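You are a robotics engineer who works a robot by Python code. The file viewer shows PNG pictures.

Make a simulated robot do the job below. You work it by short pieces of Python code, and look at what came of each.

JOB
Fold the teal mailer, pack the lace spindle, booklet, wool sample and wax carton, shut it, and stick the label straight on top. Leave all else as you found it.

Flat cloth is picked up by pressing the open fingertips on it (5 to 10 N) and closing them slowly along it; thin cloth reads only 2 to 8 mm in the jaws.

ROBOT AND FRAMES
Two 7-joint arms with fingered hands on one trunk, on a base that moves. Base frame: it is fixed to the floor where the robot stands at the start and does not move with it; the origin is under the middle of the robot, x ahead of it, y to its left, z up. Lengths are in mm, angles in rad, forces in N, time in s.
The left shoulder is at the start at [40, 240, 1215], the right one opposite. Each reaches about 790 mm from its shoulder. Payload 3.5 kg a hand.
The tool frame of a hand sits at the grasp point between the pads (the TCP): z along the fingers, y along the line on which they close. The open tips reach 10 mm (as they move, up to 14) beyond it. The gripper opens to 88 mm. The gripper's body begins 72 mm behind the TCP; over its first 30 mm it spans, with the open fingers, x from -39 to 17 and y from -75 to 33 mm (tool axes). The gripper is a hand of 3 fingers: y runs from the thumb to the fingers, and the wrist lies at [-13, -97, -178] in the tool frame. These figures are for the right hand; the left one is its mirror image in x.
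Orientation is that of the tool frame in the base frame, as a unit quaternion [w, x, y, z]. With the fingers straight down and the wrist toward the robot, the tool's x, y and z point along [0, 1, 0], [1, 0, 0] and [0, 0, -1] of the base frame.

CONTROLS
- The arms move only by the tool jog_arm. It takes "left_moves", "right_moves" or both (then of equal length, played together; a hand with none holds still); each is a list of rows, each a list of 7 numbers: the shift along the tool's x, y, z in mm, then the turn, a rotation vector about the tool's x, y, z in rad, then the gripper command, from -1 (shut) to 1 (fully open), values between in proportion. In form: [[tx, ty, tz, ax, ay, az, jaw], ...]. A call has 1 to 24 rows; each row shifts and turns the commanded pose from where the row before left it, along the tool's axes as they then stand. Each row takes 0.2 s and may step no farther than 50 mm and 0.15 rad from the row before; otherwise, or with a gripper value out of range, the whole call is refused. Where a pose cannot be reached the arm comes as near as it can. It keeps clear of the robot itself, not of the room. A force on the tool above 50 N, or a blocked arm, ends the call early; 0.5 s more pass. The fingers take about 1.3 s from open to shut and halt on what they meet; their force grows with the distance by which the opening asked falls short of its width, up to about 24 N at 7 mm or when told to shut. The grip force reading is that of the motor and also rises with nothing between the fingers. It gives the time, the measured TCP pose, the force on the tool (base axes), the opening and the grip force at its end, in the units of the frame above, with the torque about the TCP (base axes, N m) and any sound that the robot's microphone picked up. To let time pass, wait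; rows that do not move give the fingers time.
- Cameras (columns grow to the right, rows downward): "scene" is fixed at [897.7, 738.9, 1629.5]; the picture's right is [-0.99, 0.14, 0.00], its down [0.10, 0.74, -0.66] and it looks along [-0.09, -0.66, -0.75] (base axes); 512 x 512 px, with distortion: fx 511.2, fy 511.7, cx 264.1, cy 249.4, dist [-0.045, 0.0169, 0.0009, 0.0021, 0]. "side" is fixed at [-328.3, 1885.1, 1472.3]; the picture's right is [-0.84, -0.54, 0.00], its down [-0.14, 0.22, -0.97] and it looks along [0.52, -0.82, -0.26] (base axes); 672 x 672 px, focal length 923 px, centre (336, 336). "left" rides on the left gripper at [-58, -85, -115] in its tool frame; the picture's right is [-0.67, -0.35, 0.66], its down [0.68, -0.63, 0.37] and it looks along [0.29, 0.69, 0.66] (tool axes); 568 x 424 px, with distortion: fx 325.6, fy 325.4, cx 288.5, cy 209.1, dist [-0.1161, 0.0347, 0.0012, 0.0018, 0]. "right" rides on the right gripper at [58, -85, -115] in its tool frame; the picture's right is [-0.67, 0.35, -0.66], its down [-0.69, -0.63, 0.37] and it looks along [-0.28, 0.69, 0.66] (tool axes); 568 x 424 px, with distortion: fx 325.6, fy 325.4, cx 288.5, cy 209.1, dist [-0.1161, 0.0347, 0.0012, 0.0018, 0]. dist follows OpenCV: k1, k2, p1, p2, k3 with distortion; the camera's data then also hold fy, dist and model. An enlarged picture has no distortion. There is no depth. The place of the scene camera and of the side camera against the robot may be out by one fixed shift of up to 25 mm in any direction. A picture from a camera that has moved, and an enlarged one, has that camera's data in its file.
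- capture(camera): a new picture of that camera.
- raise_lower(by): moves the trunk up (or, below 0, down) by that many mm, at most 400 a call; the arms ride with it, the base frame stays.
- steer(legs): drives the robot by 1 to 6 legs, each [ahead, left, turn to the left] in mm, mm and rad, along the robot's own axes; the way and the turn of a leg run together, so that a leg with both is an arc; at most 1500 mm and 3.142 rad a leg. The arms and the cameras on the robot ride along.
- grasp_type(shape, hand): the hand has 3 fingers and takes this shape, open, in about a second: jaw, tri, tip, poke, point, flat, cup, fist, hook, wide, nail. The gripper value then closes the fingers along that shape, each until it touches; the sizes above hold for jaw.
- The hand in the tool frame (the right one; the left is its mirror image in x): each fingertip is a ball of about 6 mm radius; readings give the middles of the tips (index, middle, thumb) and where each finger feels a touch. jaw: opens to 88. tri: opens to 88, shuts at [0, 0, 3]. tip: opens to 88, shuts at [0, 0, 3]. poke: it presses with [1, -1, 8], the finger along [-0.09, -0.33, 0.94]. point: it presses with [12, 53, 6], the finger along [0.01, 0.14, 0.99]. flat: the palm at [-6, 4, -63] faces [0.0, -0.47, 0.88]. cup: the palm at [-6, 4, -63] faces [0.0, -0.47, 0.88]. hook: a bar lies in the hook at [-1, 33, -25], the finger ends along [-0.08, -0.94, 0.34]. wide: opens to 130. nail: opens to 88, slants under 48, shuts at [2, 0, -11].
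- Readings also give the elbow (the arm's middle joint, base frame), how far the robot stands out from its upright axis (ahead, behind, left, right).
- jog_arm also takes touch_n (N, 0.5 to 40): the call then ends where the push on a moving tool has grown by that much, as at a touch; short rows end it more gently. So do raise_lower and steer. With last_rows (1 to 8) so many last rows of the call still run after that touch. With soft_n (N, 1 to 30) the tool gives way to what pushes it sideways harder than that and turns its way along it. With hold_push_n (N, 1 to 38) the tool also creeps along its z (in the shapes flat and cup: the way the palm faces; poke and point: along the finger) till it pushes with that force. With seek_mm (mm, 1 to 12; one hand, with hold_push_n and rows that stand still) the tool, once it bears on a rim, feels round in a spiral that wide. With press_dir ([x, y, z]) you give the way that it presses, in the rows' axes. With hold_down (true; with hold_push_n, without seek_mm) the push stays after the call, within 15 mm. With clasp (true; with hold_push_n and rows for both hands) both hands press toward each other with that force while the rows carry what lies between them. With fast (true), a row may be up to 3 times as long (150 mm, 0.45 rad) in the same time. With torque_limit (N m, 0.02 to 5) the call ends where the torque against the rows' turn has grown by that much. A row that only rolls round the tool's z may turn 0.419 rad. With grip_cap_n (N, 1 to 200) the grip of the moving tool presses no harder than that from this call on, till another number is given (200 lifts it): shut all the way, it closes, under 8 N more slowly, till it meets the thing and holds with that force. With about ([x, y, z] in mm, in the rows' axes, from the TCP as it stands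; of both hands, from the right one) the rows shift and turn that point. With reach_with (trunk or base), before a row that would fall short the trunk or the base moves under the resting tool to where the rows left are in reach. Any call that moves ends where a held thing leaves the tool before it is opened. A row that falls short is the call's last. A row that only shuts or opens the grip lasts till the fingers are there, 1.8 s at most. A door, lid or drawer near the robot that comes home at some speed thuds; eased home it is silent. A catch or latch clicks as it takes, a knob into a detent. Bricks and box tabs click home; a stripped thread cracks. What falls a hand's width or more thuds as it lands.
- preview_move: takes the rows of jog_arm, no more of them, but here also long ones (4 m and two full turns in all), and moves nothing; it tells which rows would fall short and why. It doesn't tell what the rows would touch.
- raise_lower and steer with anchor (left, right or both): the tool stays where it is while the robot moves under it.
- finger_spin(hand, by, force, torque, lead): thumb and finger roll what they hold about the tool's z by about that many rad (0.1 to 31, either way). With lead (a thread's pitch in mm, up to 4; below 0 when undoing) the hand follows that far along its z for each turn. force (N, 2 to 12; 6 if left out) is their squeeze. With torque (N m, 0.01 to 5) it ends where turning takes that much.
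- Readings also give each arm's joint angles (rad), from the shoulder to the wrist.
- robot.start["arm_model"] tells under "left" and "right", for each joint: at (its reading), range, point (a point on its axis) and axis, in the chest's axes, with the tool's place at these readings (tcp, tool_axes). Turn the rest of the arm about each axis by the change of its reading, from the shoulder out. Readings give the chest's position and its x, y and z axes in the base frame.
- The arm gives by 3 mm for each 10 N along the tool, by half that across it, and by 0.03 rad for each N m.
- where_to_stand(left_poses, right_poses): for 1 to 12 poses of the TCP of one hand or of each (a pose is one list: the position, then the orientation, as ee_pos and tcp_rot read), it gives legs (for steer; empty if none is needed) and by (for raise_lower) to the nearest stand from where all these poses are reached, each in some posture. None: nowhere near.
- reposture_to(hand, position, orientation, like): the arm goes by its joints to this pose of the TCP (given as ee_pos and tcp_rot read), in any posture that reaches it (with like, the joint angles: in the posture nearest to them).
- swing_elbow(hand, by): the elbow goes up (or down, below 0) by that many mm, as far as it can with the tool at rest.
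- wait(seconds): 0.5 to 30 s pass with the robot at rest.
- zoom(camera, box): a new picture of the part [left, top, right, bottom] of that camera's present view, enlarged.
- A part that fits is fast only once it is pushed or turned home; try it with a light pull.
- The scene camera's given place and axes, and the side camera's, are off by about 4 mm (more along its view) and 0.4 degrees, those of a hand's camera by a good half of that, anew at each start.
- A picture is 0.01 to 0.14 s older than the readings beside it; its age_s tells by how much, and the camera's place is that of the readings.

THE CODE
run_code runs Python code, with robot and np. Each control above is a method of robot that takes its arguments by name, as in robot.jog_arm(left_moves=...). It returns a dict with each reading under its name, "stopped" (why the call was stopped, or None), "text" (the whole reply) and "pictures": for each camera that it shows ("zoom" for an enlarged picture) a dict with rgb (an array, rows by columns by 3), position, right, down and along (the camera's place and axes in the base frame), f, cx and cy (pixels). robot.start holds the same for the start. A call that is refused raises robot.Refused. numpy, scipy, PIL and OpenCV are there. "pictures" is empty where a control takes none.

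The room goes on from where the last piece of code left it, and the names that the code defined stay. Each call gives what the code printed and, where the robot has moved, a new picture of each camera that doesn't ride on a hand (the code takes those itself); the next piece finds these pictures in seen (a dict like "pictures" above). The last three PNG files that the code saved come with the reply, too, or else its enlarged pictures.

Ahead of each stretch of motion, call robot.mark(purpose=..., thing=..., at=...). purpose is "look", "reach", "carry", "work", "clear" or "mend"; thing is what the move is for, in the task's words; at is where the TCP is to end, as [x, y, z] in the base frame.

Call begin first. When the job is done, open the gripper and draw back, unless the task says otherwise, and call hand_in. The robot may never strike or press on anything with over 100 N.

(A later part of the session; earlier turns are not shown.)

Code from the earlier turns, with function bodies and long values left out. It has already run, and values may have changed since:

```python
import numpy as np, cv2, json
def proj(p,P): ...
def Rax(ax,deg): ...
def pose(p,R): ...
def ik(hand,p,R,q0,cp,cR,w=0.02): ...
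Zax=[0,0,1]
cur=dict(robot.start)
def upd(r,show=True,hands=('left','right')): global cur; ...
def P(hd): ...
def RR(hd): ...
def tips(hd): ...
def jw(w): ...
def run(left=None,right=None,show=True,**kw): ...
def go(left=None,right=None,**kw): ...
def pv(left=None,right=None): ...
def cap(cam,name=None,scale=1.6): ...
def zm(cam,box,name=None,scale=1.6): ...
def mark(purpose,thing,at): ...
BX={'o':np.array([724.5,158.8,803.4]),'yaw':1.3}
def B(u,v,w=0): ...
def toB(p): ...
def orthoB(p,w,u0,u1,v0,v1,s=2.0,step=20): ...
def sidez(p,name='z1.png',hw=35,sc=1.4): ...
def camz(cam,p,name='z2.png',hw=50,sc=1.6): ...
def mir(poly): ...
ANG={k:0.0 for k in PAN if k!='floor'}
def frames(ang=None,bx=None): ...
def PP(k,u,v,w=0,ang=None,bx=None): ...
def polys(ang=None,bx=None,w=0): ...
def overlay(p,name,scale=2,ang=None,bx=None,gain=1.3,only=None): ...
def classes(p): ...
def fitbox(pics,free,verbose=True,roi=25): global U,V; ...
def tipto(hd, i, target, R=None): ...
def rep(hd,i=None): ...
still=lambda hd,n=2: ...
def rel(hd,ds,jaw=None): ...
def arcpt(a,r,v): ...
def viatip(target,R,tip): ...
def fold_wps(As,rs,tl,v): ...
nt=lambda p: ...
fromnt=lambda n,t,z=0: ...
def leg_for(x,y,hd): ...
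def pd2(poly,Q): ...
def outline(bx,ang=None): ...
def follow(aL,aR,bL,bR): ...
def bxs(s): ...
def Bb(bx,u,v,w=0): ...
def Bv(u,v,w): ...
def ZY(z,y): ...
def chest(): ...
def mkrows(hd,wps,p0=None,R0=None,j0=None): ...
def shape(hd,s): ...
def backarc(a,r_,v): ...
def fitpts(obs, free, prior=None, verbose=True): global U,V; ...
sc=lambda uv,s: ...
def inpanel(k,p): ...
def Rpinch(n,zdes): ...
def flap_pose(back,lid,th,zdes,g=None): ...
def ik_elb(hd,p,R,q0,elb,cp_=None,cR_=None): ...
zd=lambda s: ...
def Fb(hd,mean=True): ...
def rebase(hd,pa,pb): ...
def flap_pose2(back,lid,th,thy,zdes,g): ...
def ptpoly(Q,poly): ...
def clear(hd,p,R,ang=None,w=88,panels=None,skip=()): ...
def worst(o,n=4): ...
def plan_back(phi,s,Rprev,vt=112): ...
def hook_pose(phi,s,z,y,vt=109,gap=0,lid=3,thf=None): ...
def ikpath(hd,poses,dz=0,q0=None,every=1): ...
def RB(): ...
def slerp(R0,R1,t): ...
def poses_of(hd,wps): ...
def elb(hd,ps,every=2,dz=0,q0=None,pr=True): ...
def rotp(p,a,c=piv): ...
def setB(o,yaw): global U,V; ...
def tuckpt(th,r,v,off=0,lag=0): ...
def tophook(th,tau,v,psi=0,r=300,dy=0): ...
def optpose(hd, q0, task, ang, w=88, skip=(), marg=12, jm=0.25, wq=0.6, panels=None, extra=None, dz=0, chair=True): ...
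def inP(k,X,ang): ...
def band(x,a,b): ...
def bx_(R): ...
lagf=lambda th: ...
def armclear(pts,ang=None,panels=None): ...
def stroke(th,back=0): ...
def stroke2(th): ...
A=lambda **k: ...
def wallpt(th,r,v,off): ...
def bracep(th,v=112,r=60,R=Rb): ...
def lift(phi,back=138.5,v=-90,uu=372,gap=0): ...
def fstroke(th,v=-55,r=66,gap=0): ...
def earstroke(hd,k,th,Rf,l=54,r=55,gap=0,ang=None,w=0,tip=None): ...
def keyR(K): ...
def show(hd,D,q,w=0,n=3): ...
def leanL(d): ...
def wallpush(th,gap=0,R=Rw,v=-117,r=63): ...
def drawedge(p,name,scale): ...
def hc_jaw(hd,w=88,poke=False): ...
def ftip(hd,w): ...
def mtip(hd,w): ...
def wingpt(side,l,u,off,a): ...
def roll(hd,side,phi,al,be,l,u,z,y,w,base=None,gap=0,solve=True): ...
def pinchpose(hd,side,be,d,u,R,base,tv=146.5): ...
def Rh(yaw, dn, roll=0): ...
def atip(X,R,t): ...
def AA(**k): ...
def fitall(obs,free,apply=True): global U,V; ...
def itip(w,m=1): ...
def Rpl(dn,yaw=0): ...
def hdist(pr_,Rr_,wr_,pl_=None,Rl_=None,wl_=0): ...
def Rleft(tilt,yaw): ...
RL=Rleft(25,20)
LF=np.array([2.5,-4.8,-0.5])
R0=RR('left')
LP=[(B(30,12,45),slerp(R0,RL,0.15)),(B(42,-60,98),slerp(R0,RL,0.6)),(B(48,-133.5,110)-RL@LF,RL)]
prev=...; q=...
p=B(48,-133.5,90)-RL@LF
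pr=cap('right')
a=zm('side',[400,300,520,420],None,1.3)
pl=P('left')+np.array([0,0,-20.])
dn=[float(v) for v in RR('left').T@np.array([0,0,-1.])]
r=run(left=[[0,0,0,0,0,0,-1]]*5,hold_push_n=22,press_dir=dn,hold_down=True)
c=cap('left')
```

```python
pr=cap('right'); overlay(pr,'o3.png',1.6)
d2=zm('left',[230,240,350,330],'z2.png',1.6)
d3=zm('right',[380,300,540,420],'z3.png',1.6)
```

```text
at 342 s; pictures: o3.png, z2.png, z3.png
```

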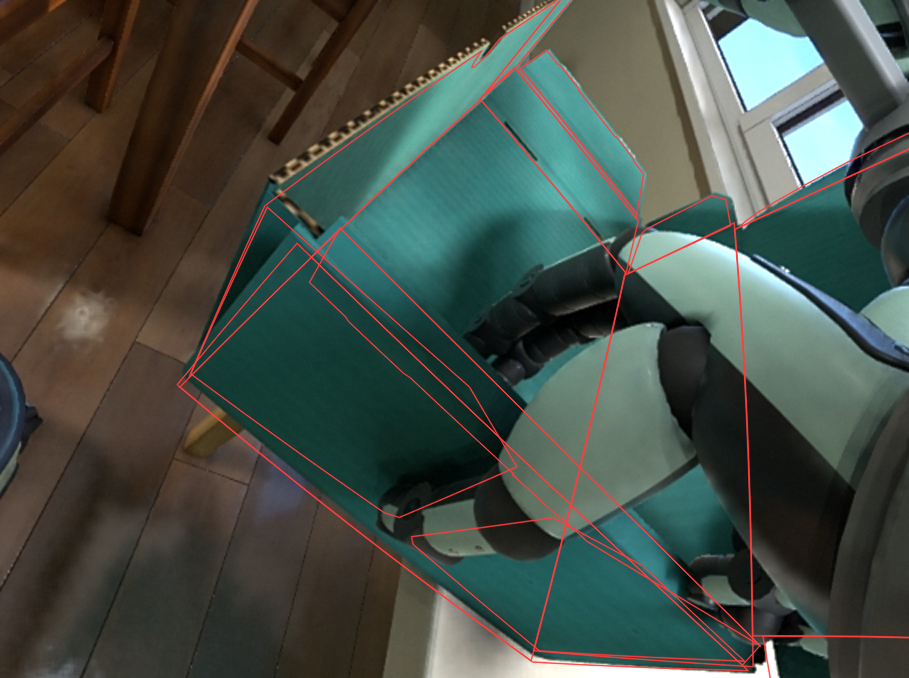

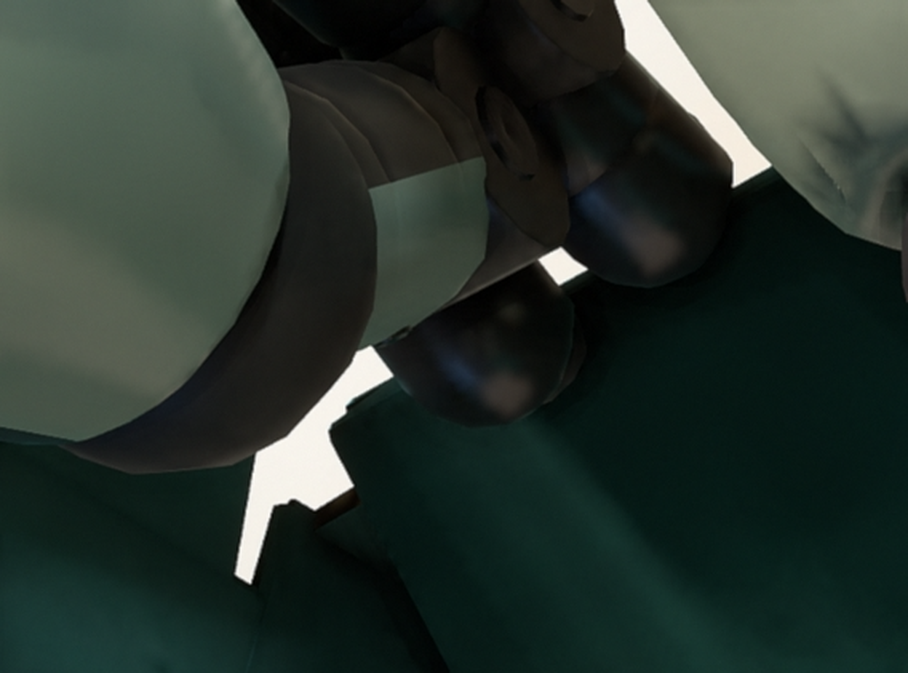

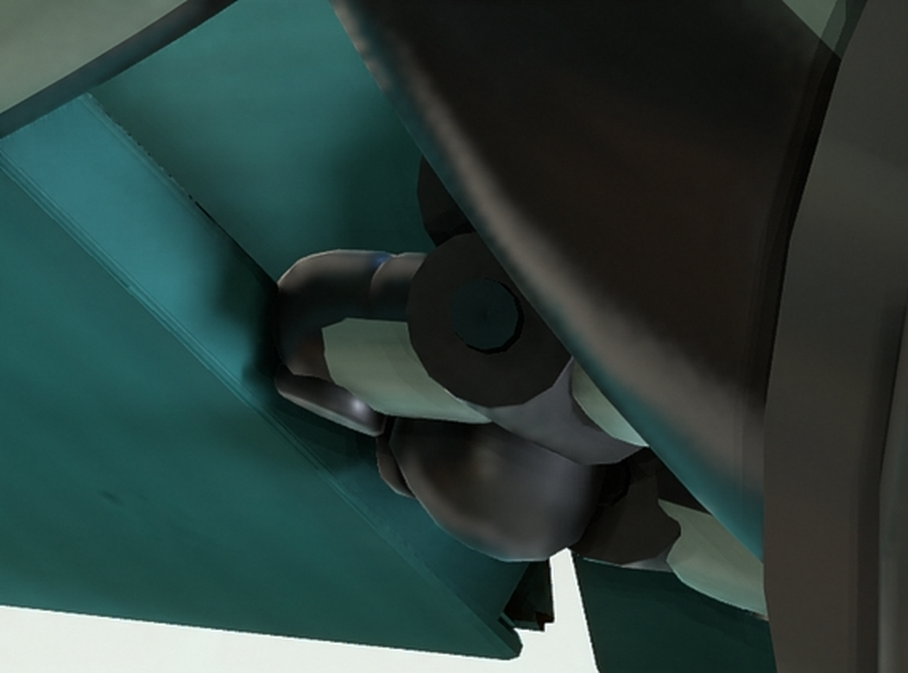

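```python
Rr=RR('right'); p1=B(-20,-126.5,33)
mark('work','teal mailer',p1)
r=go(right=[(p1,Rr,jw(22),-6),(None,None,jw(22),-2)])
rep('right'); rep('left'); print(r['text'][-200:])
ANG.update(tR=88,iR=77)
c=cap('left'); overlay(c,'o2.png',1.6); pr=cap('right'); overlay(pr,'o3.png',1.6)
d2=zm('left',[230,240,350,330],'z2.png',1.6)
```

```text
t 343.8 stopped: None
 left pos [498.5, 135.9, 893.1] F [-0.5, 1.7, 23.5] T [0.04, 0.05, 0.01] w 0.0 g 5.0
 right pos [432.6, 150.4, 840.1] F [0.6, 3.5, 11.1] T [0.08, -0.01, -0.02] w 25.6 g 14.3
  left_mean force: [-0.3, 2.02, 23.81]
  left_still pressing with: 22
  left_touch: [[-4.2, -0.9, -0.9], [5.5, -2.4, -0.5], None]
  right_mean force: [1.57, 2.6, 10.6]
  right_touch: [[5.2, 14.7, 4.0], [-8.7, 13.9, 3.4], [-0.3, -10.9, 0.5]]
  right joints allow a turn about the tool's z of: [1.396, -0.873]
  stops so far: 1, the hardest at 52 N
right tips(tool) [[5.4, 17.8, 3.1], [-9.6, 17.6, 2.8], [0.2, -15.4, 1.0]] in box frame [array([ -27.1, -108.8,   33.9]), array([ -12.1, -109. ,   34. ]), array([ -21.8, -142.1,   35.5])]
left tips(tool) [[-4.6, -2.2, 1.9], [8.7, -6.3, -2.4], [1.8, 3.9, -0.9]] in box frame [array([  40.4, -137.2,   87. ]), array([  51. , -127.5,   89.2]), array([  47.8, -139.1,   92.2])]
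t: [485.0, 257.0, 473.0, 354.0]
chest position: [120.6, 61.3, 1059.2]
chest axes: [[0.9466, 0.2002, -0.2529], [-0.2072, 0.9783, -0.0012], [0.2471, 0.0536, 0.9675]]
stops so far: 1, the hardest at 52 N
at 344 s; pictures: scene, side, o2.png, o3.png, z2.png
```

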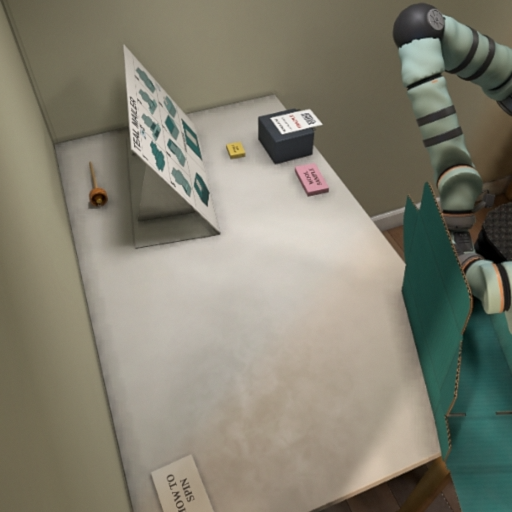

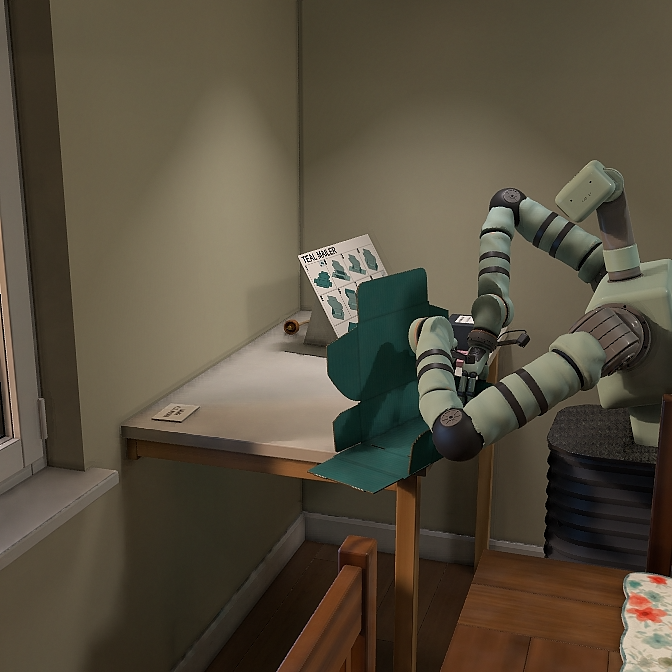

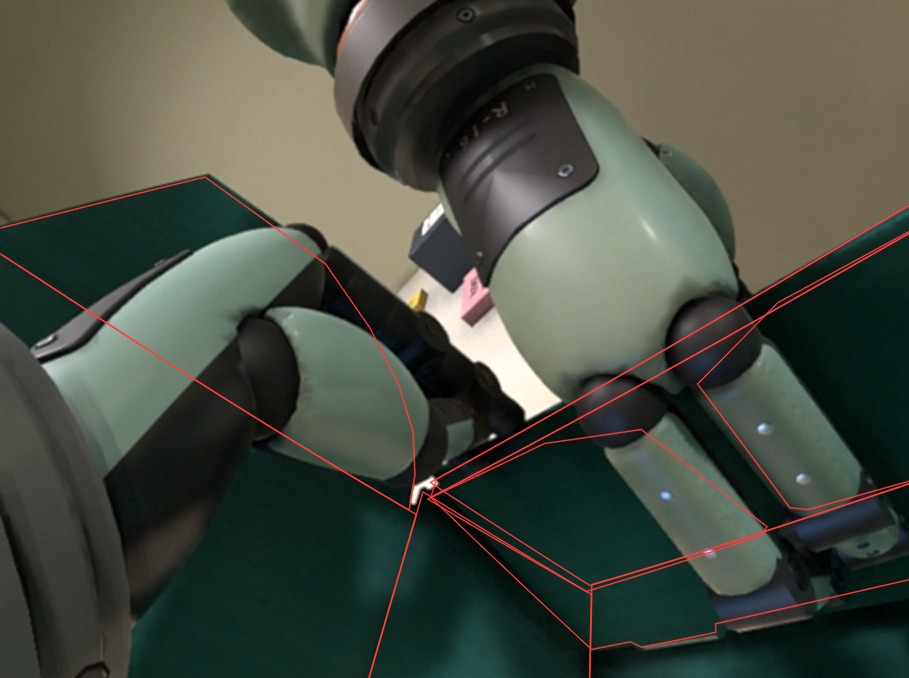

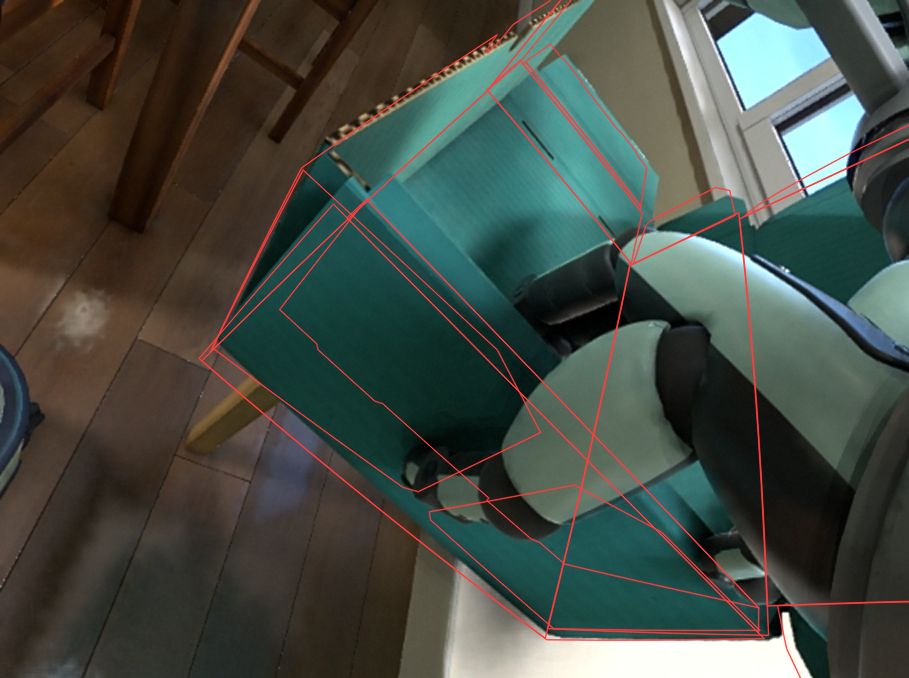

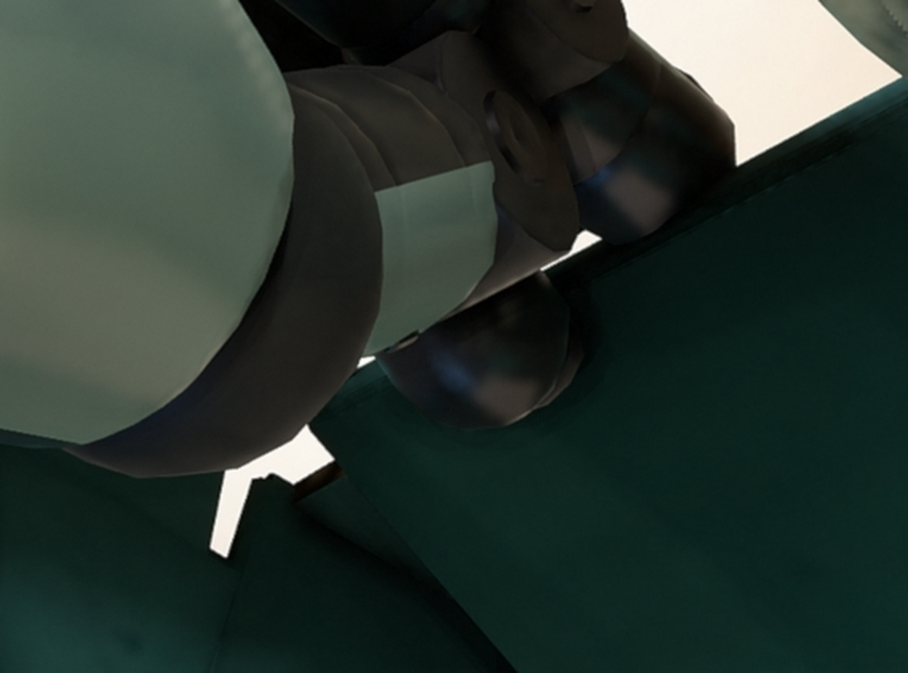

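```python
d1=zm('right',[170,55,300,152],'z1.png',1.6)
d3=zm('right',[400,320,520,410],'z3.png',1.6)
a=zm('side',[300,250,520,510],'z2.png',1.5)
```

```text
at 344 s; pictures: z1.png, z3.png, z2.png
```

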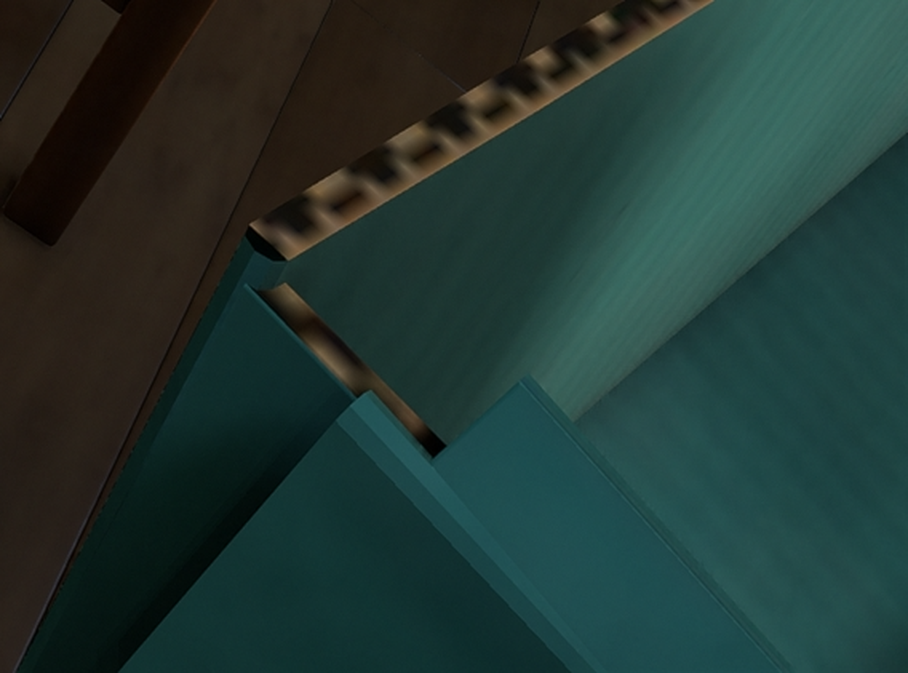

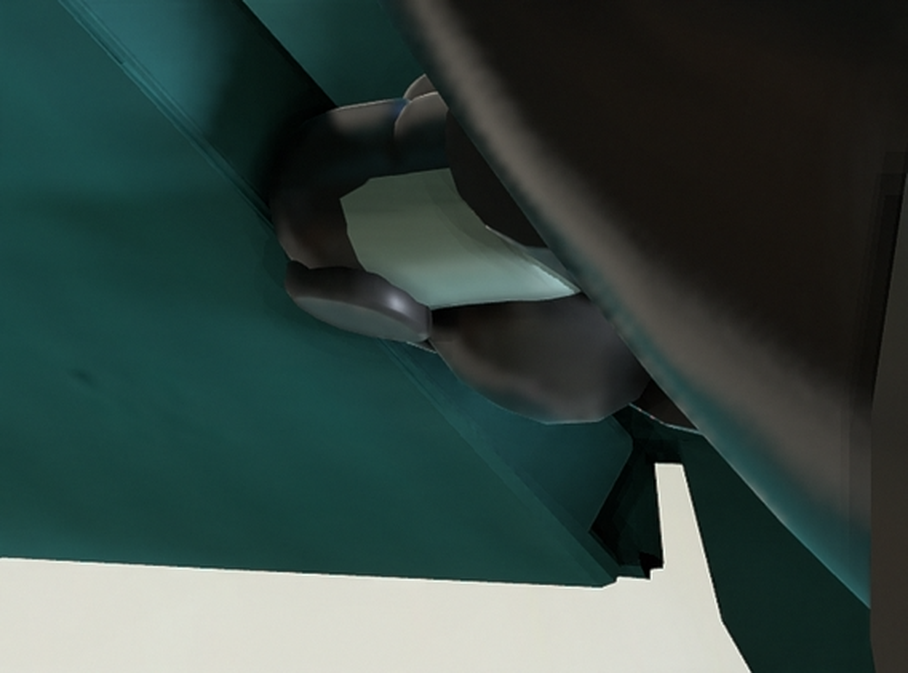

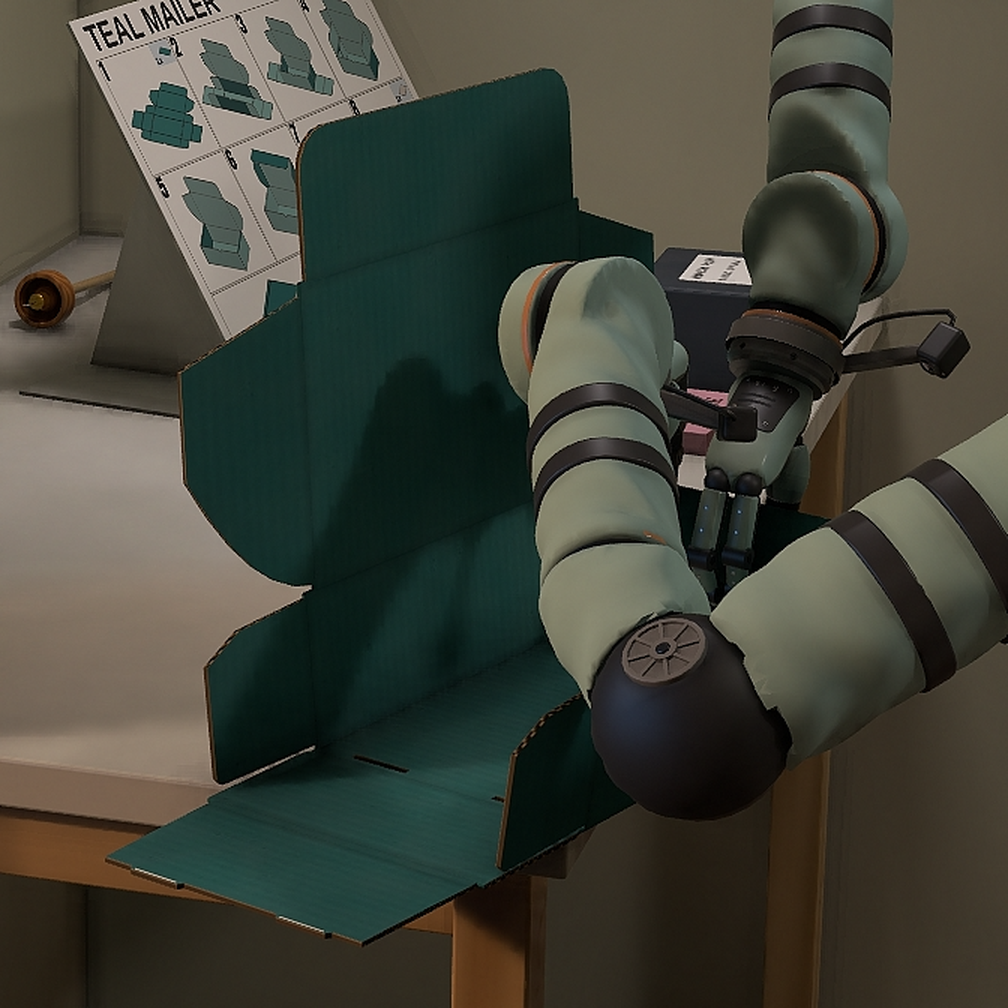

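```python
s=1.6
obs=[(a,sc(uv,1.5),k,q) for uv,k,q in [((107,858),'iL',(75.5,309.5,0)),((364,942),'iL',(-75.5,309.5,0)),((218,782),'ebL',(86,210,-1.5)),((502,867),'efL',(-86,210,-1.5)),((578,199),'lid',(325,-127,-1.5)),((299,285),'lid',(325,127,-1.5)),((653,234),'flR',(292,-201,-1.5)),((181,374),'flL',(292,201,-1.5)),((309,588),'back',(165,134,-1.5)),((381,764),'floor',(43.5,131.5,0)),((514,753),'efL',(-146.5,212,-1.5))]]
obs+=[(pr,sc(uv,s),k,q) for uv,k,q in [((538,140),'floor',(-43.5,131.5,0)),((553,637),'sR',(82.5,-138.5,-3))]]
obs+=[(d1,sc(uv,s),k,q) for uv,k,q in [((526,377),'tR',(-79,-229.5,-3)),((433,459),'tR',(-79,-222.3,-3)),((250,226),'front',(-164,-133.5,-3))]]
obs+=[(d3,sc(uv,s),k,q) for uv,k,q in [((632,442),'tR',(79,-229.5,-3)),((590,530),'tR',(79,-222.3,-3))]]
an,bx=fitall(obs,['x','y','z','yaw','ru','rv','sR','tR','front','back','lid'],apply=False)
# direction-only estimate of the strip angle
for t in (40,50,60,70,80,90):
    aa=dict(an,tR=t); out=[]
    for pic,u,(e0,e1) in ((d1,-79,((433,459),(526,377))),(d3,79,((590,530),(632,442)))):
        uv=proj(pic,np.array([PP('tR',u,-222.3,-3,ang=aa,bx=bx),PP('tR',u,-229.5,-3,ang=aa,bx=bx)]))*s
        out.append(((uv[1]-uv[0]).round(),np.subtract(e1,e0)))
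    print(t,out)
T=frames(an,bx); print([(T['floor'][0].T@(t-T['floor'][1])).round(1) for t in tips('right')+tips('left')] if isinstance(tips('right'),list) else [(T['floor'][0].T@(t-T['floor'][1])).round(1) for t in np.vstack([tips('right'),tips('left')])])
```

```text
{'x': np.float64(2.7), 'y': np.float64(3.3), 'z': np.float64(2.6), 'yaw': np.float64(-1.4), 'ru': np.float64(0.2), 'rv': np.float64(0.3), 'sR': np.float64(-0.3), 'tR': np.float64(-17.1), 'front': np.float64(0.2), 'back': np.float64(-0.7), 'lid': np.float64(-0.1)}
fit [465.3 278.6 806. ] -5.24 nt [520.8 151.4] {'front': 83.2, 'back': 86.3, 'lid': -0.1, 'efL': 0.3, 'ebL': -5.2, 'flL': -19.3, 'sL': 0.8, 'efR': 91.0, 'ebR': 91.0, 'flR': 2.2, 'sR': 89.7, 'tR': 70.9, 'iR': 77.0} res [1.5 2.4 2.4 1.2 1.5 1.6 1.4 0.6 3.8 0.7 0.3 3.6 1.8 0.2 0.2 0.2 0.4 0.7]
40 [(array([ 115., -110.]), array([ 93, -82])), (array([ 85., -71.]), array([ 42, -88]))]
50 [(array([ 113., -106.]), array([ 93, -82])), (array([ 69., -84.]), array([ 42, -88]))]
60 [(array([107., -99.]), array([ 93, -82])), (array([ 51., -95.]), array([ 42, -88]))]
70 [(array([ 98., -89.]), array([ 93, -82])), (array([  32., -103.]), array([ 42, -88]))]
80 [(array([ 87., -76.]), array([ 93, -82])), (array([  12., -108.]), array([ 42, -88]))]
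90 [(array([ 73., -62.]), array([ 93, -82])), (array([  -8., -109.]), array([ 42, -88]))]
[array([ -26.9, -112.9,   31.5]), array([ -11.9, -112.7,   31.7]), array([ -20.8, -146. ,   33.3]), array([  41. , -139.4,   85.1]), array([  51.3, -129.4,   87.2]), array([  48.5, -141.1,   90.2])]
at 344 s; pictures: none, as the robot has not moved
```

```python
ANG.update(an); BX['o'][:2]=bx['o'][:2]; BX['yaw']=bx['yaw']; BX['tilt']=np.eye(3); setB and None
U=RB()[:,0].copy(); V=RB()[:,1].copy()
Rr=RR('right'); p1=P('right')-V*6.5+np.array([0,0,2.])
mark('work','teal mailer',p1)
r=go(right=[(P('right')-V*3+[0,0,2.],Rr,jw(12),-2),(p1,Rr,-1,-3),(None,None,-1,-3)])
rep('right'); rep('left'); print(r['text'][-200:])
ANG.update(iR=109)
c=cap('left'); overlay(c,'o2.png',1.6); pr=cap('right'); overlay(pr,'o3.png',1.6)
d3=zm('right',[400,310,520,400],'z3.png',1.6)
```

```text
t 345.5 stopped: None
 left pos [498.6, 135.9, 893.0] F [-0.1, 0.6, 22.6] T [0.07, 0.01, 0.03] w 0.0 g 5.0
 right pos [432.4, 144.4, 840.0] F [-1.8, 5.3, 4.6] T [0.09, 0.0, 0.11] w 20.8 g 24.3
  left_mean force: [0.22, 0.7, 22.05]
  left_still pressing with: 22
  left_touch: [[-3.7, -1.9, 1.8], [4.8, -2.2, -1.0], None]
  right_mean force: [-1.65, 5.89, 4.46]
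  right_touch: [[6.1, 12.4, 4.0], [-10.7, 14.3, 5.0], [-0.8, -10.3, 0.7]]
  right joints allow a turn about the tool's z of: [1.396, -1.047]
  stops so far: 1, the hardest at 52 N
right tips(tool) [[6.3, 16.3, 2.7], [-10.0, 17.0, 2.8], [-1.7, -13.1, 1.8]] in box frame [array([ -27.4, -120.6,   34.1]), array([ -11.1, -119.3,   33.8]), array([ -18.4, -149.7,   34.7])]
left tips(tool) [[-5.1, -0.6, 1.6], [8.7, -6.3, -2.4], [1.8, 3.9, -0.9]] in box frame [array([  41.5, -141.1,   87.9]), array([  51.9, -129.7,   89.1]), array([  49. , -141.4,   92.1])]
s out: [485.0, 257.0, 473.0, 359.0]
chest position: [120.9, 61.7, 1059.1]
chest axes: [[0.9465, 0.2, -0.2533], [-0.2072, 0.9783, -0.0016], [0.2475, 0.054, 0.9674]]
stops so far: 1, the hardest at 52 N
at 346 s; pictures: scene, side, o2.png, o3.png, z3.png
```

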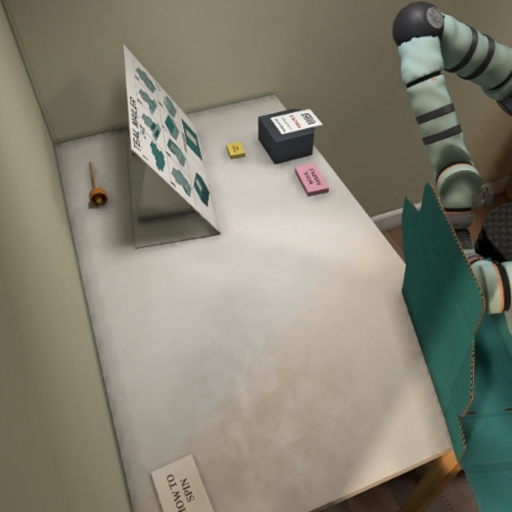

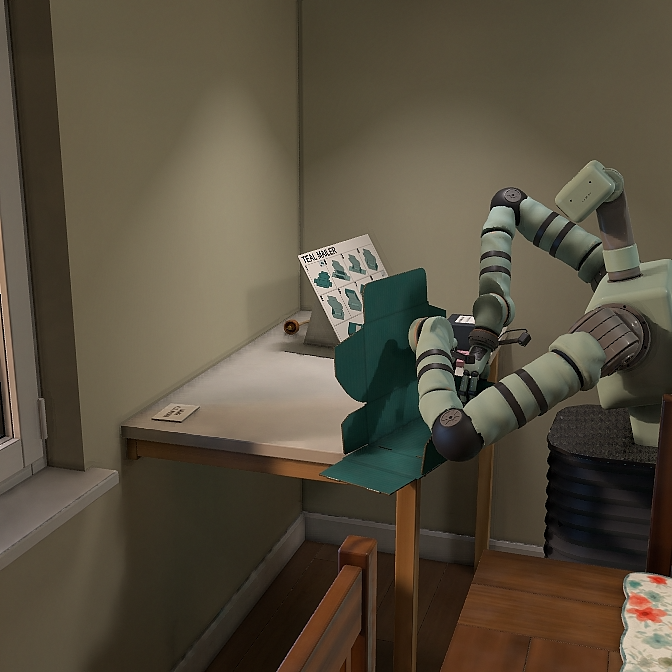

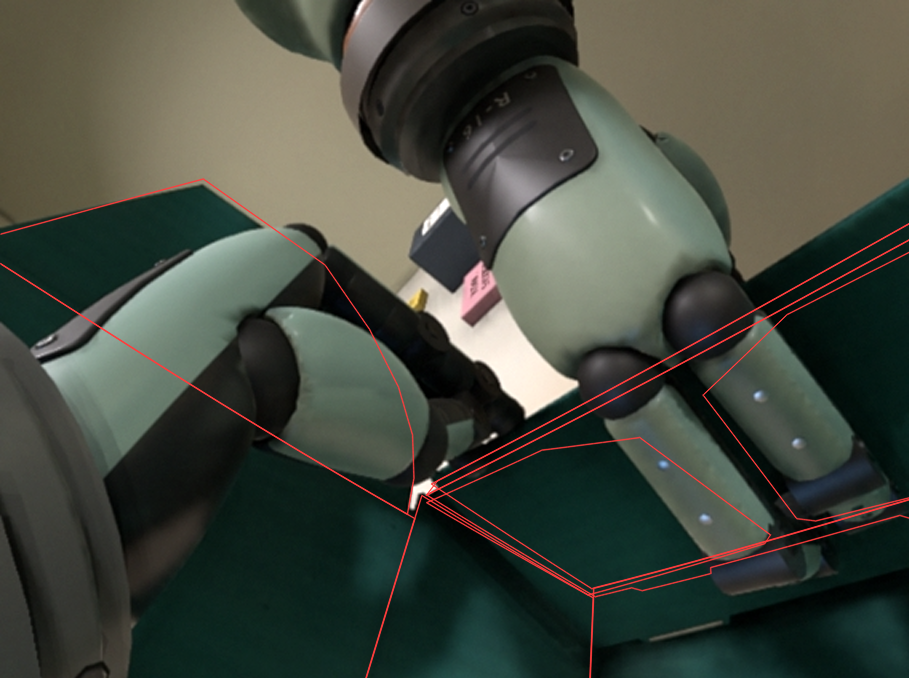

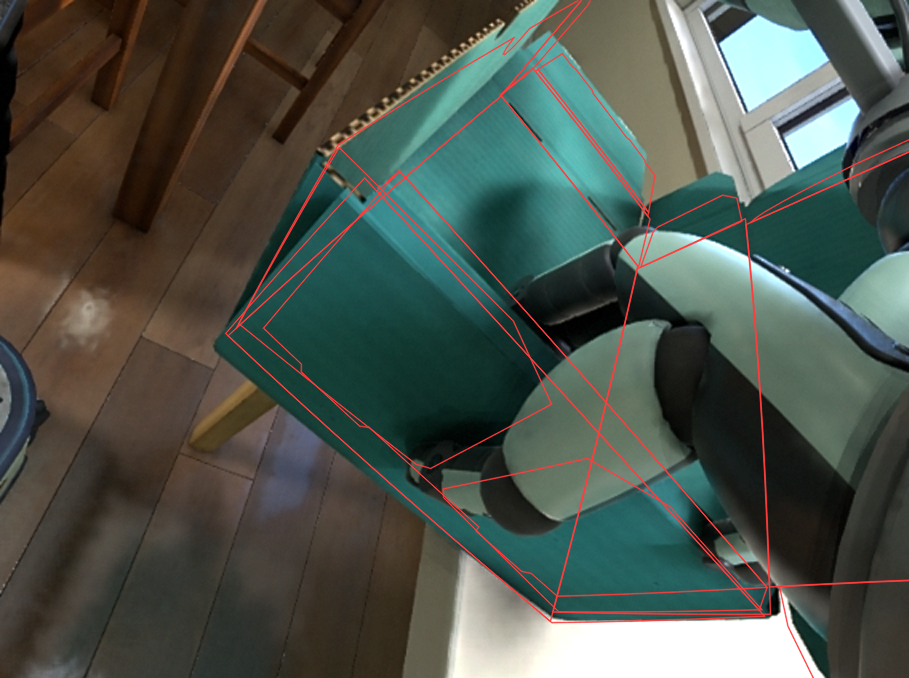

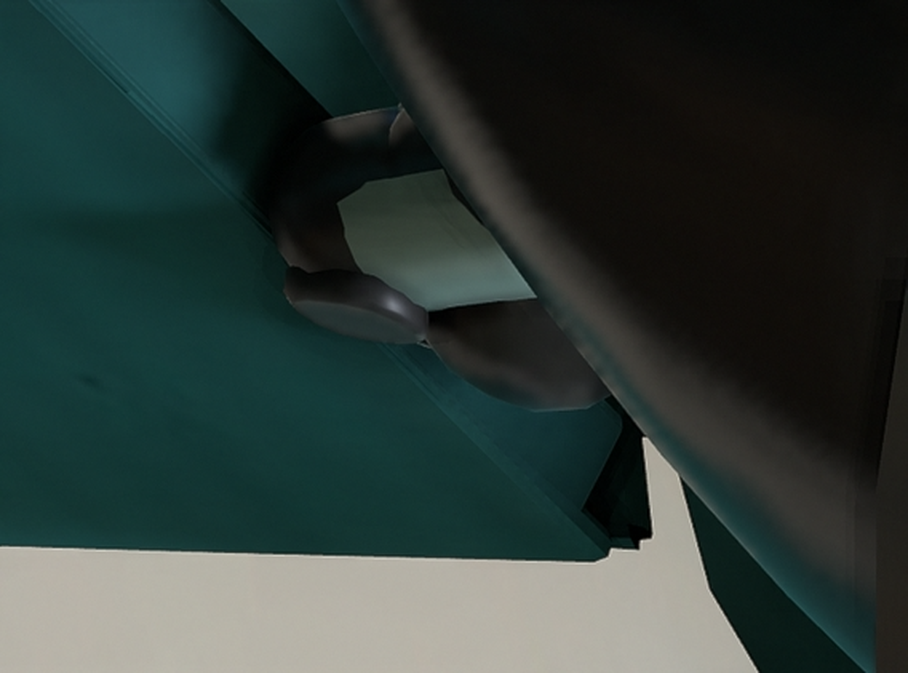

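```python
a=zm('side',[300,250,520,510],'z2.png',1.5)
b2=zm('scene',[362,330,512,512],'z3.png',1.7)
d1=zm('right',[160,55,290,152],'z1.png',1.6)
```

```text
at 346 s; pictures: z2.png, z3.png, z1.png
```

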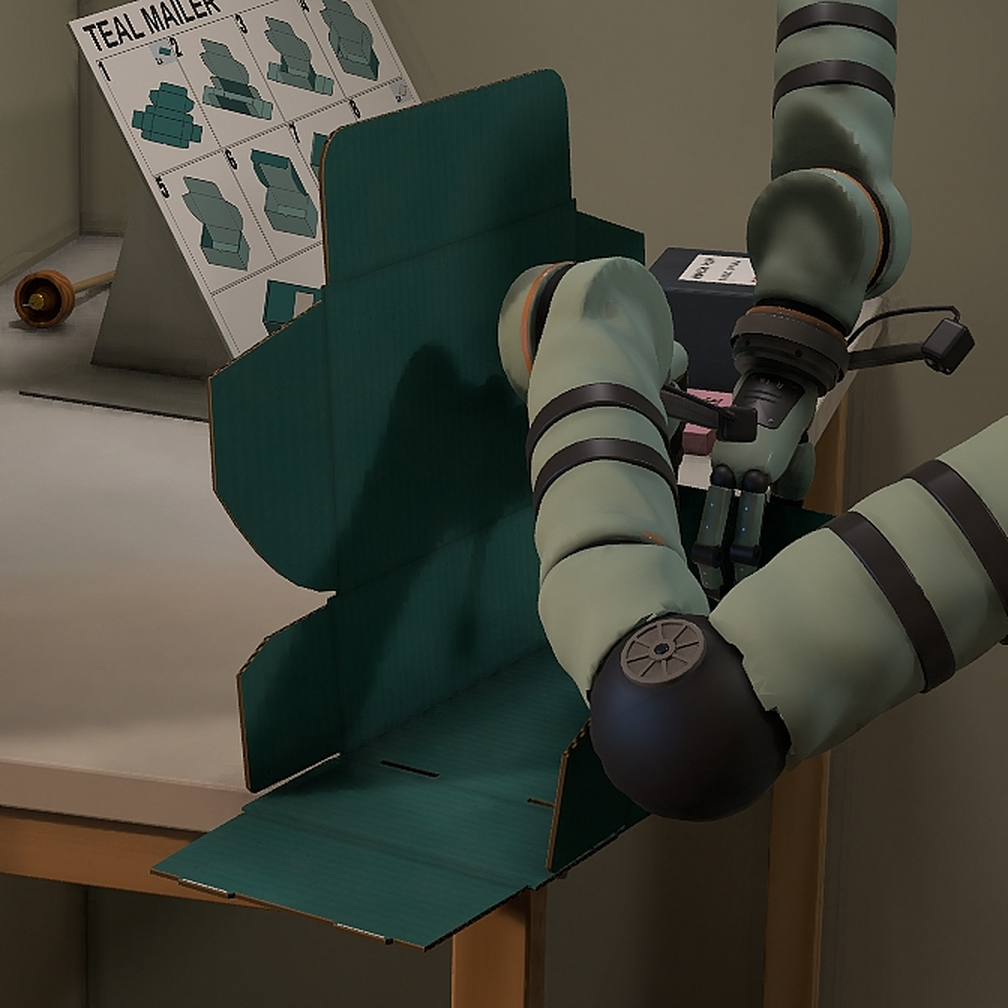

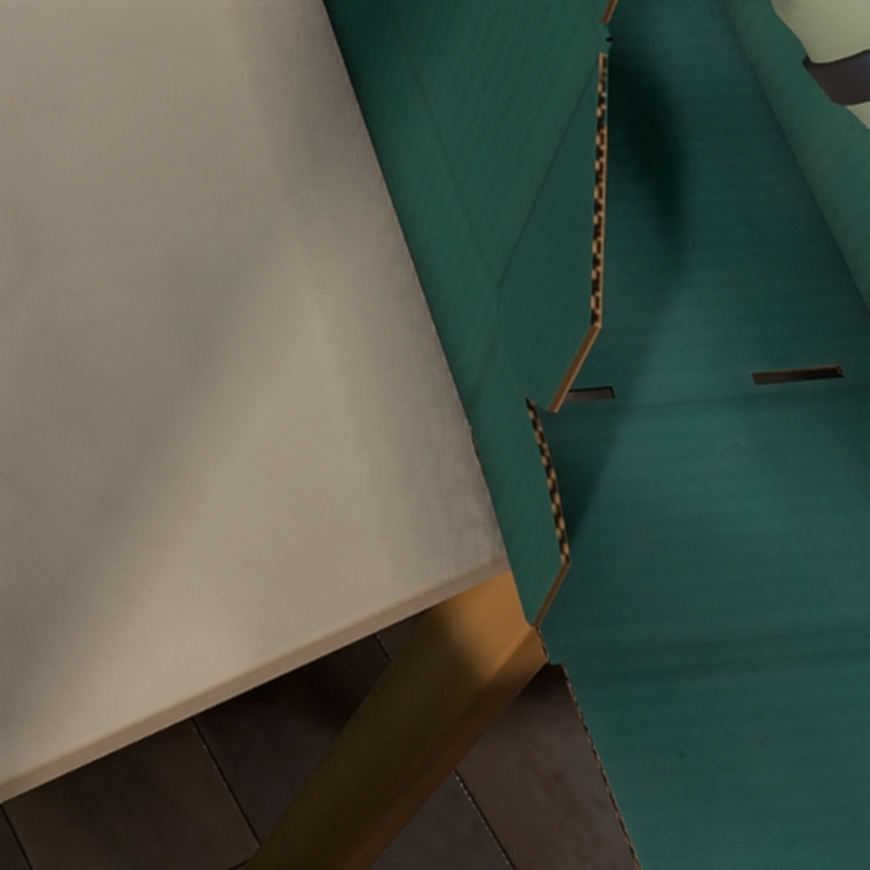

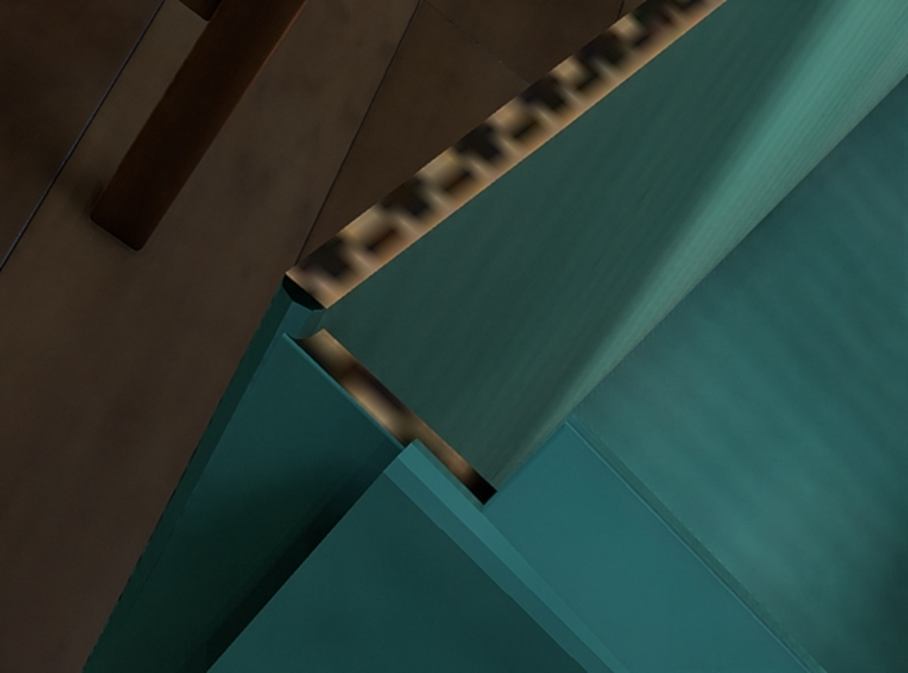

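```python
ANG.update(tR=66,iR=99,sR=90)
obs=[(a,sc(uv,1.5),k,q) for uv,k,q in [((153,868),'iL',(75.5,309.5,0)),((427,947),'iL',(-75.5,309.5,0)),((251,791),'ebL',(86,210,-1.5)),((551,869),'efL',(-86,210,-1.5)),((576,199),'lid',(325,-127,-1.5)),((323,288),'lid',(325,127,-1.5)),((644,234),'flR',(292,-201,-1.5)),((211,378),'flL',(292,201,-1.5)),((334,593),'back',(165,134,-1.5)),((410,769),'floor',(43.5,131.5,0))]]
obs+=[(b2,sc(uv,1.7),k,q) for uv,k,q in [((534,626),'ebL',(86,210,-1.5)),((597,325),'flL',(292,201,-1.5)),((797,375),'floor',(-43.5,131.5,0))]]
obs+=[(pr,sc(uv,1.6),k,q) for uv,k,q in [((216,345),'sR',(-82.5,-138.5,-3)),((553,618),'sR',(82.5,-138.5,-3))]]
obs+=[(d1,sc(uv,1.6),k,q) for uv,k,q in [((286,273),'front',(-164,-133.5,-3)),((484,504),'tR',(-79,-222.3,-3))]]
fitall(obs,['x','y','z','yaw','ru','rv','front','back','lid'],apply=False)
fitall(obs,['x','y','yaw','front','back','lid'])
rep('right')
import copy
BX0=copy.deepcopy(BX); pr0=P('right').copy(); Rr0=RR('right').copy()
def boxmove(n,t,yaw):
    o=np.r_[fromnt(n,t)[:2],803.4]; dR=Rax(Zax,yaw-BX0['yaw'])
    return o,o+dR@(pr0-BX0['o']),dR@Rr0
o1,pr1,Rr1=boxmove(603,122,14.7)
print(o1,pr1)
q=np.array(cur['right_joint angles']); q,e,ea,pts=ik('right',pr1,Rr1,q,*chest(),0.005); print(e,q.round(2),nt(pts[3]).round(),pts[3][2])
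```

```text
{'x': np.float64(-9.1), 'y': np.float64(-4.3), 'z': np.float64(2.8), 'yaw': np.float64(3.4), 'ru': np.float64(0.5), 'rv': np.float64(0.3), 'front': np.float64(0.5), 'back': np.float64(-1.0), 'lid': np.float64(0.7)}
fit [456.2 274.3 806.2] -1.89 nt [510.9 149.6] {'front': 83.7, 'back': 85.2, 'lid': 0.6, 'efL': 0.3, 'ebL': -5.2, 'flL': -19.3, 'sL': 0.8, 'efR': 91.0, 'ebR': 91.0, 'flR': 2.2, 'sR': 90.0, 'tR': 66.0, 'iR': 99.0} res [1.6 2.6 1.7 0.8 1.1 1.  1.1 1.4 3.5 0.2 1.1 2.  3.1 4.5 2.8 0.2 0.4]
{'x': np.float64(-8.4), 'y': np.float64(-6.3), 'yaw': np.float64(3.2), 'front': np.float64(0.6), 'back': np.float64(-1.5), 'lid': np.float64(1.3)}
fit [456.9 272.4 803.4] -2.0 nt [511.1 147.5] {'front': 83.8, 'back': 84.8, 'lid': 1.2, 'efL': 0.3, 'ebL': -5.2, 'flL': -19.3, 'sL': 0.8, 'efR': 91.0, 'ebR': 91.0, 'flR': 2.2, 'sR': 90.0, 'tR': 66.0, 'iR': 99.0} res [2.1 1.8 4.1 4.5 0.4 2.9 1.1 3.6 6.2 2.6 3.6 2.8 0.6 6.9 5.2 2.6 2.6]
right tips(tool) [[6.3, 16.3, 2.7], [-10.0, 17.0, 2.8], [-1.7, -13.1, 1.8]] in box frame [array([ -26. , -112.3,   34.1]), array([  -9.7, -111.9,   33.8]), array([ -18.7, -141.9,   34.7])]
[552.3  271.02 803.4 ] [565.57 141.41 840.  ]
0.0018416731687308345 [ 2.35  0.64 -2.42  1.7   0.24  0.54  1.26] [ 444. -238.] 1222.0789959045328
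at 346 s; pictures: none, as the robot has not moved
```

```python
def setBX(o,yaw):
    global U,V
    BX['o']=np.array(o,float); BX['yaw']=yaw; BX['tilt']=np.eye(3); U=RB()[:,0].copy(); V=RB()[:,1].copy()
setBX(o1,14.7)
RLf=ZY(RB()@np.array([0.25,-0.45,-0.86]),RB()@np.array([0.1,-0.86,0.48]))
# find the push start: clearance 8 mm to the front wall
def touchpose(hd,p,R,d,ang,w,panels,gap=0):
    p=np.array(p,float)
    for it in range(60):
        m=min(clear(hd,p,R,ang,w,panels=panels).values())-gap
        if abs(m)<0.1: break
        p=p+d*m*0.9
    return p
pLs=touchpose('left',B(-130,-70,62),RLf,U,ANG,0,['front'],10)
pLe=touchpose('left',B(-130,-70,62),RLf,U,dict(ANG,front=91),0,['front'],0)
print(toB(pLs),toB(pLe),worst(clear('left',pLe,RLf,dict(ANG,front=91),0),4),worst(hdist(pr1-[0,0,15],Rr1,20,pLe,RLf,0),3))
pl0=P('left').copy(); Rl0=RR('left').copy()
Lk=[(0,pl0,Rl0),(1,pl0+[0,5,22],Rl0),(4,pl0+[-25,85,40],slerp(Rl0,RLf,0.4)),(9,pLs+[0,0,60]-U*5,RLf),(12,pLs,RLf)]
def interpK(K,i):
    for (i0,p0,R0),(i1,p1,R1) in zip(K,K[1:]):
        if i<=i1: f=(i-i0)/(i1-i0); return p0+(p1-p0)*f,slerp(R0,R1,f)
    return K[-1][1],K[-1][2]
Rk=[(0,pr0,Rr0),(1,pr0,Rr0),(2,pr0+[0,0,1.5],Rr0),(10,pr1+[0,0,1.5],Rr1),(12,pr1,Rr1)]
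q=np.array(cur['left_joint angles'])
for i in range(0,13):
    pl,Rl=interpK(Lk,i); prr,Rrr=interpK(Rk,i)
    dR=Rrr@Rr0.T; dy=np.degrees(np.arctan2(dR[1,0],dR[0,0]))
    setBX(prr-dR@(pr0-BX0['o']),BX0['yaw']+dy)
    q,e,ea,pts=ik('left',pl,Rl,q,*chest(),0.005)
    print(i,round(e,1),q.round(2),'elb',nt(pts[3]).round(),round(pts[3][2]),worst(clear('left',pl,Rl,ANG,0),2),worst(armclear(pts,ANG),1),worst(hdist(prr,Rrr,20,pl,Rl,0),1))
setBX(BX0['o'],BX0['yaw'])
```

```text
[-119.02  -70.     62.  ] [-98.64 -70.    62.  ] [('m2/front', 0.0), ('m3/front', 0.8), ('t3/front', 10.6), ('t2/front', 13.8)] [('i1/m2', 50.1), ('p1/m1', 50.5), ('p1/m2', 50.9)]
0 0.0 [ 0.99  0.79 -0.63  2.09  1.81 -1.1  -0.04] elb [418. 414.] 910 [('t3/iR', -6.3), ('t3/tR', -5.6)] [('fore/efL', 18.3)] [('p2/t1', 10.9)]
1 0.0 [ 1.04  0.82 -0.61  2.11  1.86 -1.11 -0.  ] elb [425. 418.] 924 [('t3/tR', 14.4), ('t3/iR', 14.4)] [('wrist/lid', 25.0)] [('p2/t2', 17.3)]
2 0.0 [ 0.97  0.9  -0.54  2.16  1.89 -1.1  -0.03] elb [408. 443.] 928 [('i3/tR', 29.3), ('i3/iR', 29.3)] [('wrist/lid', 39.7)] [('p2/i3', 14.2)]
3 0.0 [ 0.9   0.98 -0.46  2.21  1.94 -1.09 -0.08] elb [389. 466.] 933 [('i3/tR', 50.7), ('i3/iR', 50.7)] [('fore/efL', 63.8)] [('p2/i3', 6.9)]
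4 0.0 [ 0.82  1.05 -0.36  2.24  2.   -1.08 -0.13] elb [367. 487.] 938 [('i3/tR', 76.1), ('i3/iR', 76.1)] [('fore/efL', 81.7)] [('p1/i3', 32.7)]
5 0.0 [ 0.81  1.04 -0.37  2.29  1.9  -1.05 -0.07] elb [366. 485.] 933 [('t3/front', 65.7), ('t2/front', 66.5)] [('fore/efL', 83.6)] [('p1/i3', 23.8)]
6 0.0 [ 0.8   1.02 -0.38  2.34  1.79 -1.04 -0.  ] elb [366. 482.] 928 [('t3/front', 49.3), ('i3/front', 51.7)] [('wrist/front', 85.4)] [('p1/m3', 22.6)]
7 0.0 [ 0.79  1.   -0.39  2.39  1.69 -1.03  0.07] elb [366. 478.] 921 [('t3/front', 35.4), ('i3/front', 39.1)] [('wrist/front', 82.6)] [('p1/m3', 28.5)]
8 0.0 [ 0.78  0.97 -0.41  2.43  1.58 -1.04  0.15] elb [366. 472.] 912 [('t3/front', 28.1), ('i3/front', 33.5)] [('wrist/front', 83.0)] [('p1/m3', 42.5)]
9 0.0 [ 0.78  0.93 -0.43  2.47  1.47 -1.06  0.23] elb [367. 465.] 903 [('t3/front', 31.8), ('m3/front', 35.4)] [('wrist/front', 86.8)] [('p1/m3', 60.5)]
10 0.0 [ 0.72  0.91 -0.45  2.46  1.43 -1.04  0.16] elb [355. 464.] 890 [('m3/front', 23.4), ('t3/front', 27.3)] [('wrist/front', 72.3)] [('p1/m2', 71.8)]
11 0.0 [ 0.67  0.89 -0.47  2.43  1.4  -1.01  0.09] elb [344. 463.] 878 [('m3/front', 12.9), ('m2/front', 20.5)] [('wrist/front', 55.0)] [('p1/m2', 71.0)]
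12 0.0 [ 0.62  0.87 -0.49  2.4   1.38 -0.97  0.02] elb [332. 462.] 867 [('m2/front', 10.0), ('m3/front', 11.0)] [('wrist/front', 38.5)] [('i1/m2', 69.5)]
at 346 s; pictures: none, as the robot has not moved
```

```python
U1=Rax(Zax,14.7)[:,0]
pLs2=pLs-U1*4+[0,0,5.]
mark('mend','teal mailer',pr1)
Lw=[(pl0+[0,5,28],Rl0,None,-1),(pl0+[-25,85,46],slerp(Rl0,RLf,0.4),None,-3),(pLs2+[0,0,55]-U1*5,RLf,None,-6),(pLs2,RLf,None,-3)]
Rw=[(pr0,Rr0,-1,-2),(pr0+[0,0,2.5],Rr0,-1,-1),(pr1+[0,0,2.5],Rr1,-1,-8),(pr1+[0,0,1.],Rr1,-1,-2)]
r=go(left=Lw,right=Rw)
setBX(o1,14.7)
rep('right'); rep('left')
a=zm('side',[270,230,490,490],None,1.5); b=zm('scene',[340,180,512,470],None,1.7); pr=cap('right')
overlay(a,'o1.png',1.5); overlay(b,'o2.png',1.7); overlay(pr,'o3.png',1.6)
```

```text
t 348.6 stopped: None
 left pos [451.9, 169.3, 860.6] F [-0.6, -0.6, -1.0] T [-0.01, 0.01, 0.01] w 0.0 g 23.7
 right pos [567.2, 138.6, 841.6] F [-0.4, -0.9, 2.9] T [0.02, 0.03, 0.03] w 18.9 g 24.1
  right_touch: [[3.1, 12.4, 3.9], [-9.8, 10.5, 3.6], [-0.1, -9.9, 1.9]]
  left joints allow a turn about the tool's z of: [4.189, -0.349]
  right joints allow a turn about the tool's z of: [2.443, -2.094]
  stops so far: 1, the hardest at 52 N
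right tips(tool) [[2.5, 15.5, 2.9], [-9.3, 14.8, 1.7], [0.2, -14.6, 2.2]] in box frame [array([ -21.3, -116.3,   35.4]), array([  -9.5, -117.3,   36.5]), array([ -19.8, -146.5,   36. ])]
left tips(tool) [[-2.6, -3.7, -0.3], [8.0, -6.6, -3.0], [3.0, 5.8, -2.1]] in box frame [array([-125.9,  -70.1,   55.3]), array([-116.6,  -64.2,   58. ]), array([-120. ,  -76.4,   62.3])]
at 349 s; pictures: scene, side, o1.png, o2.png, o3.png
```

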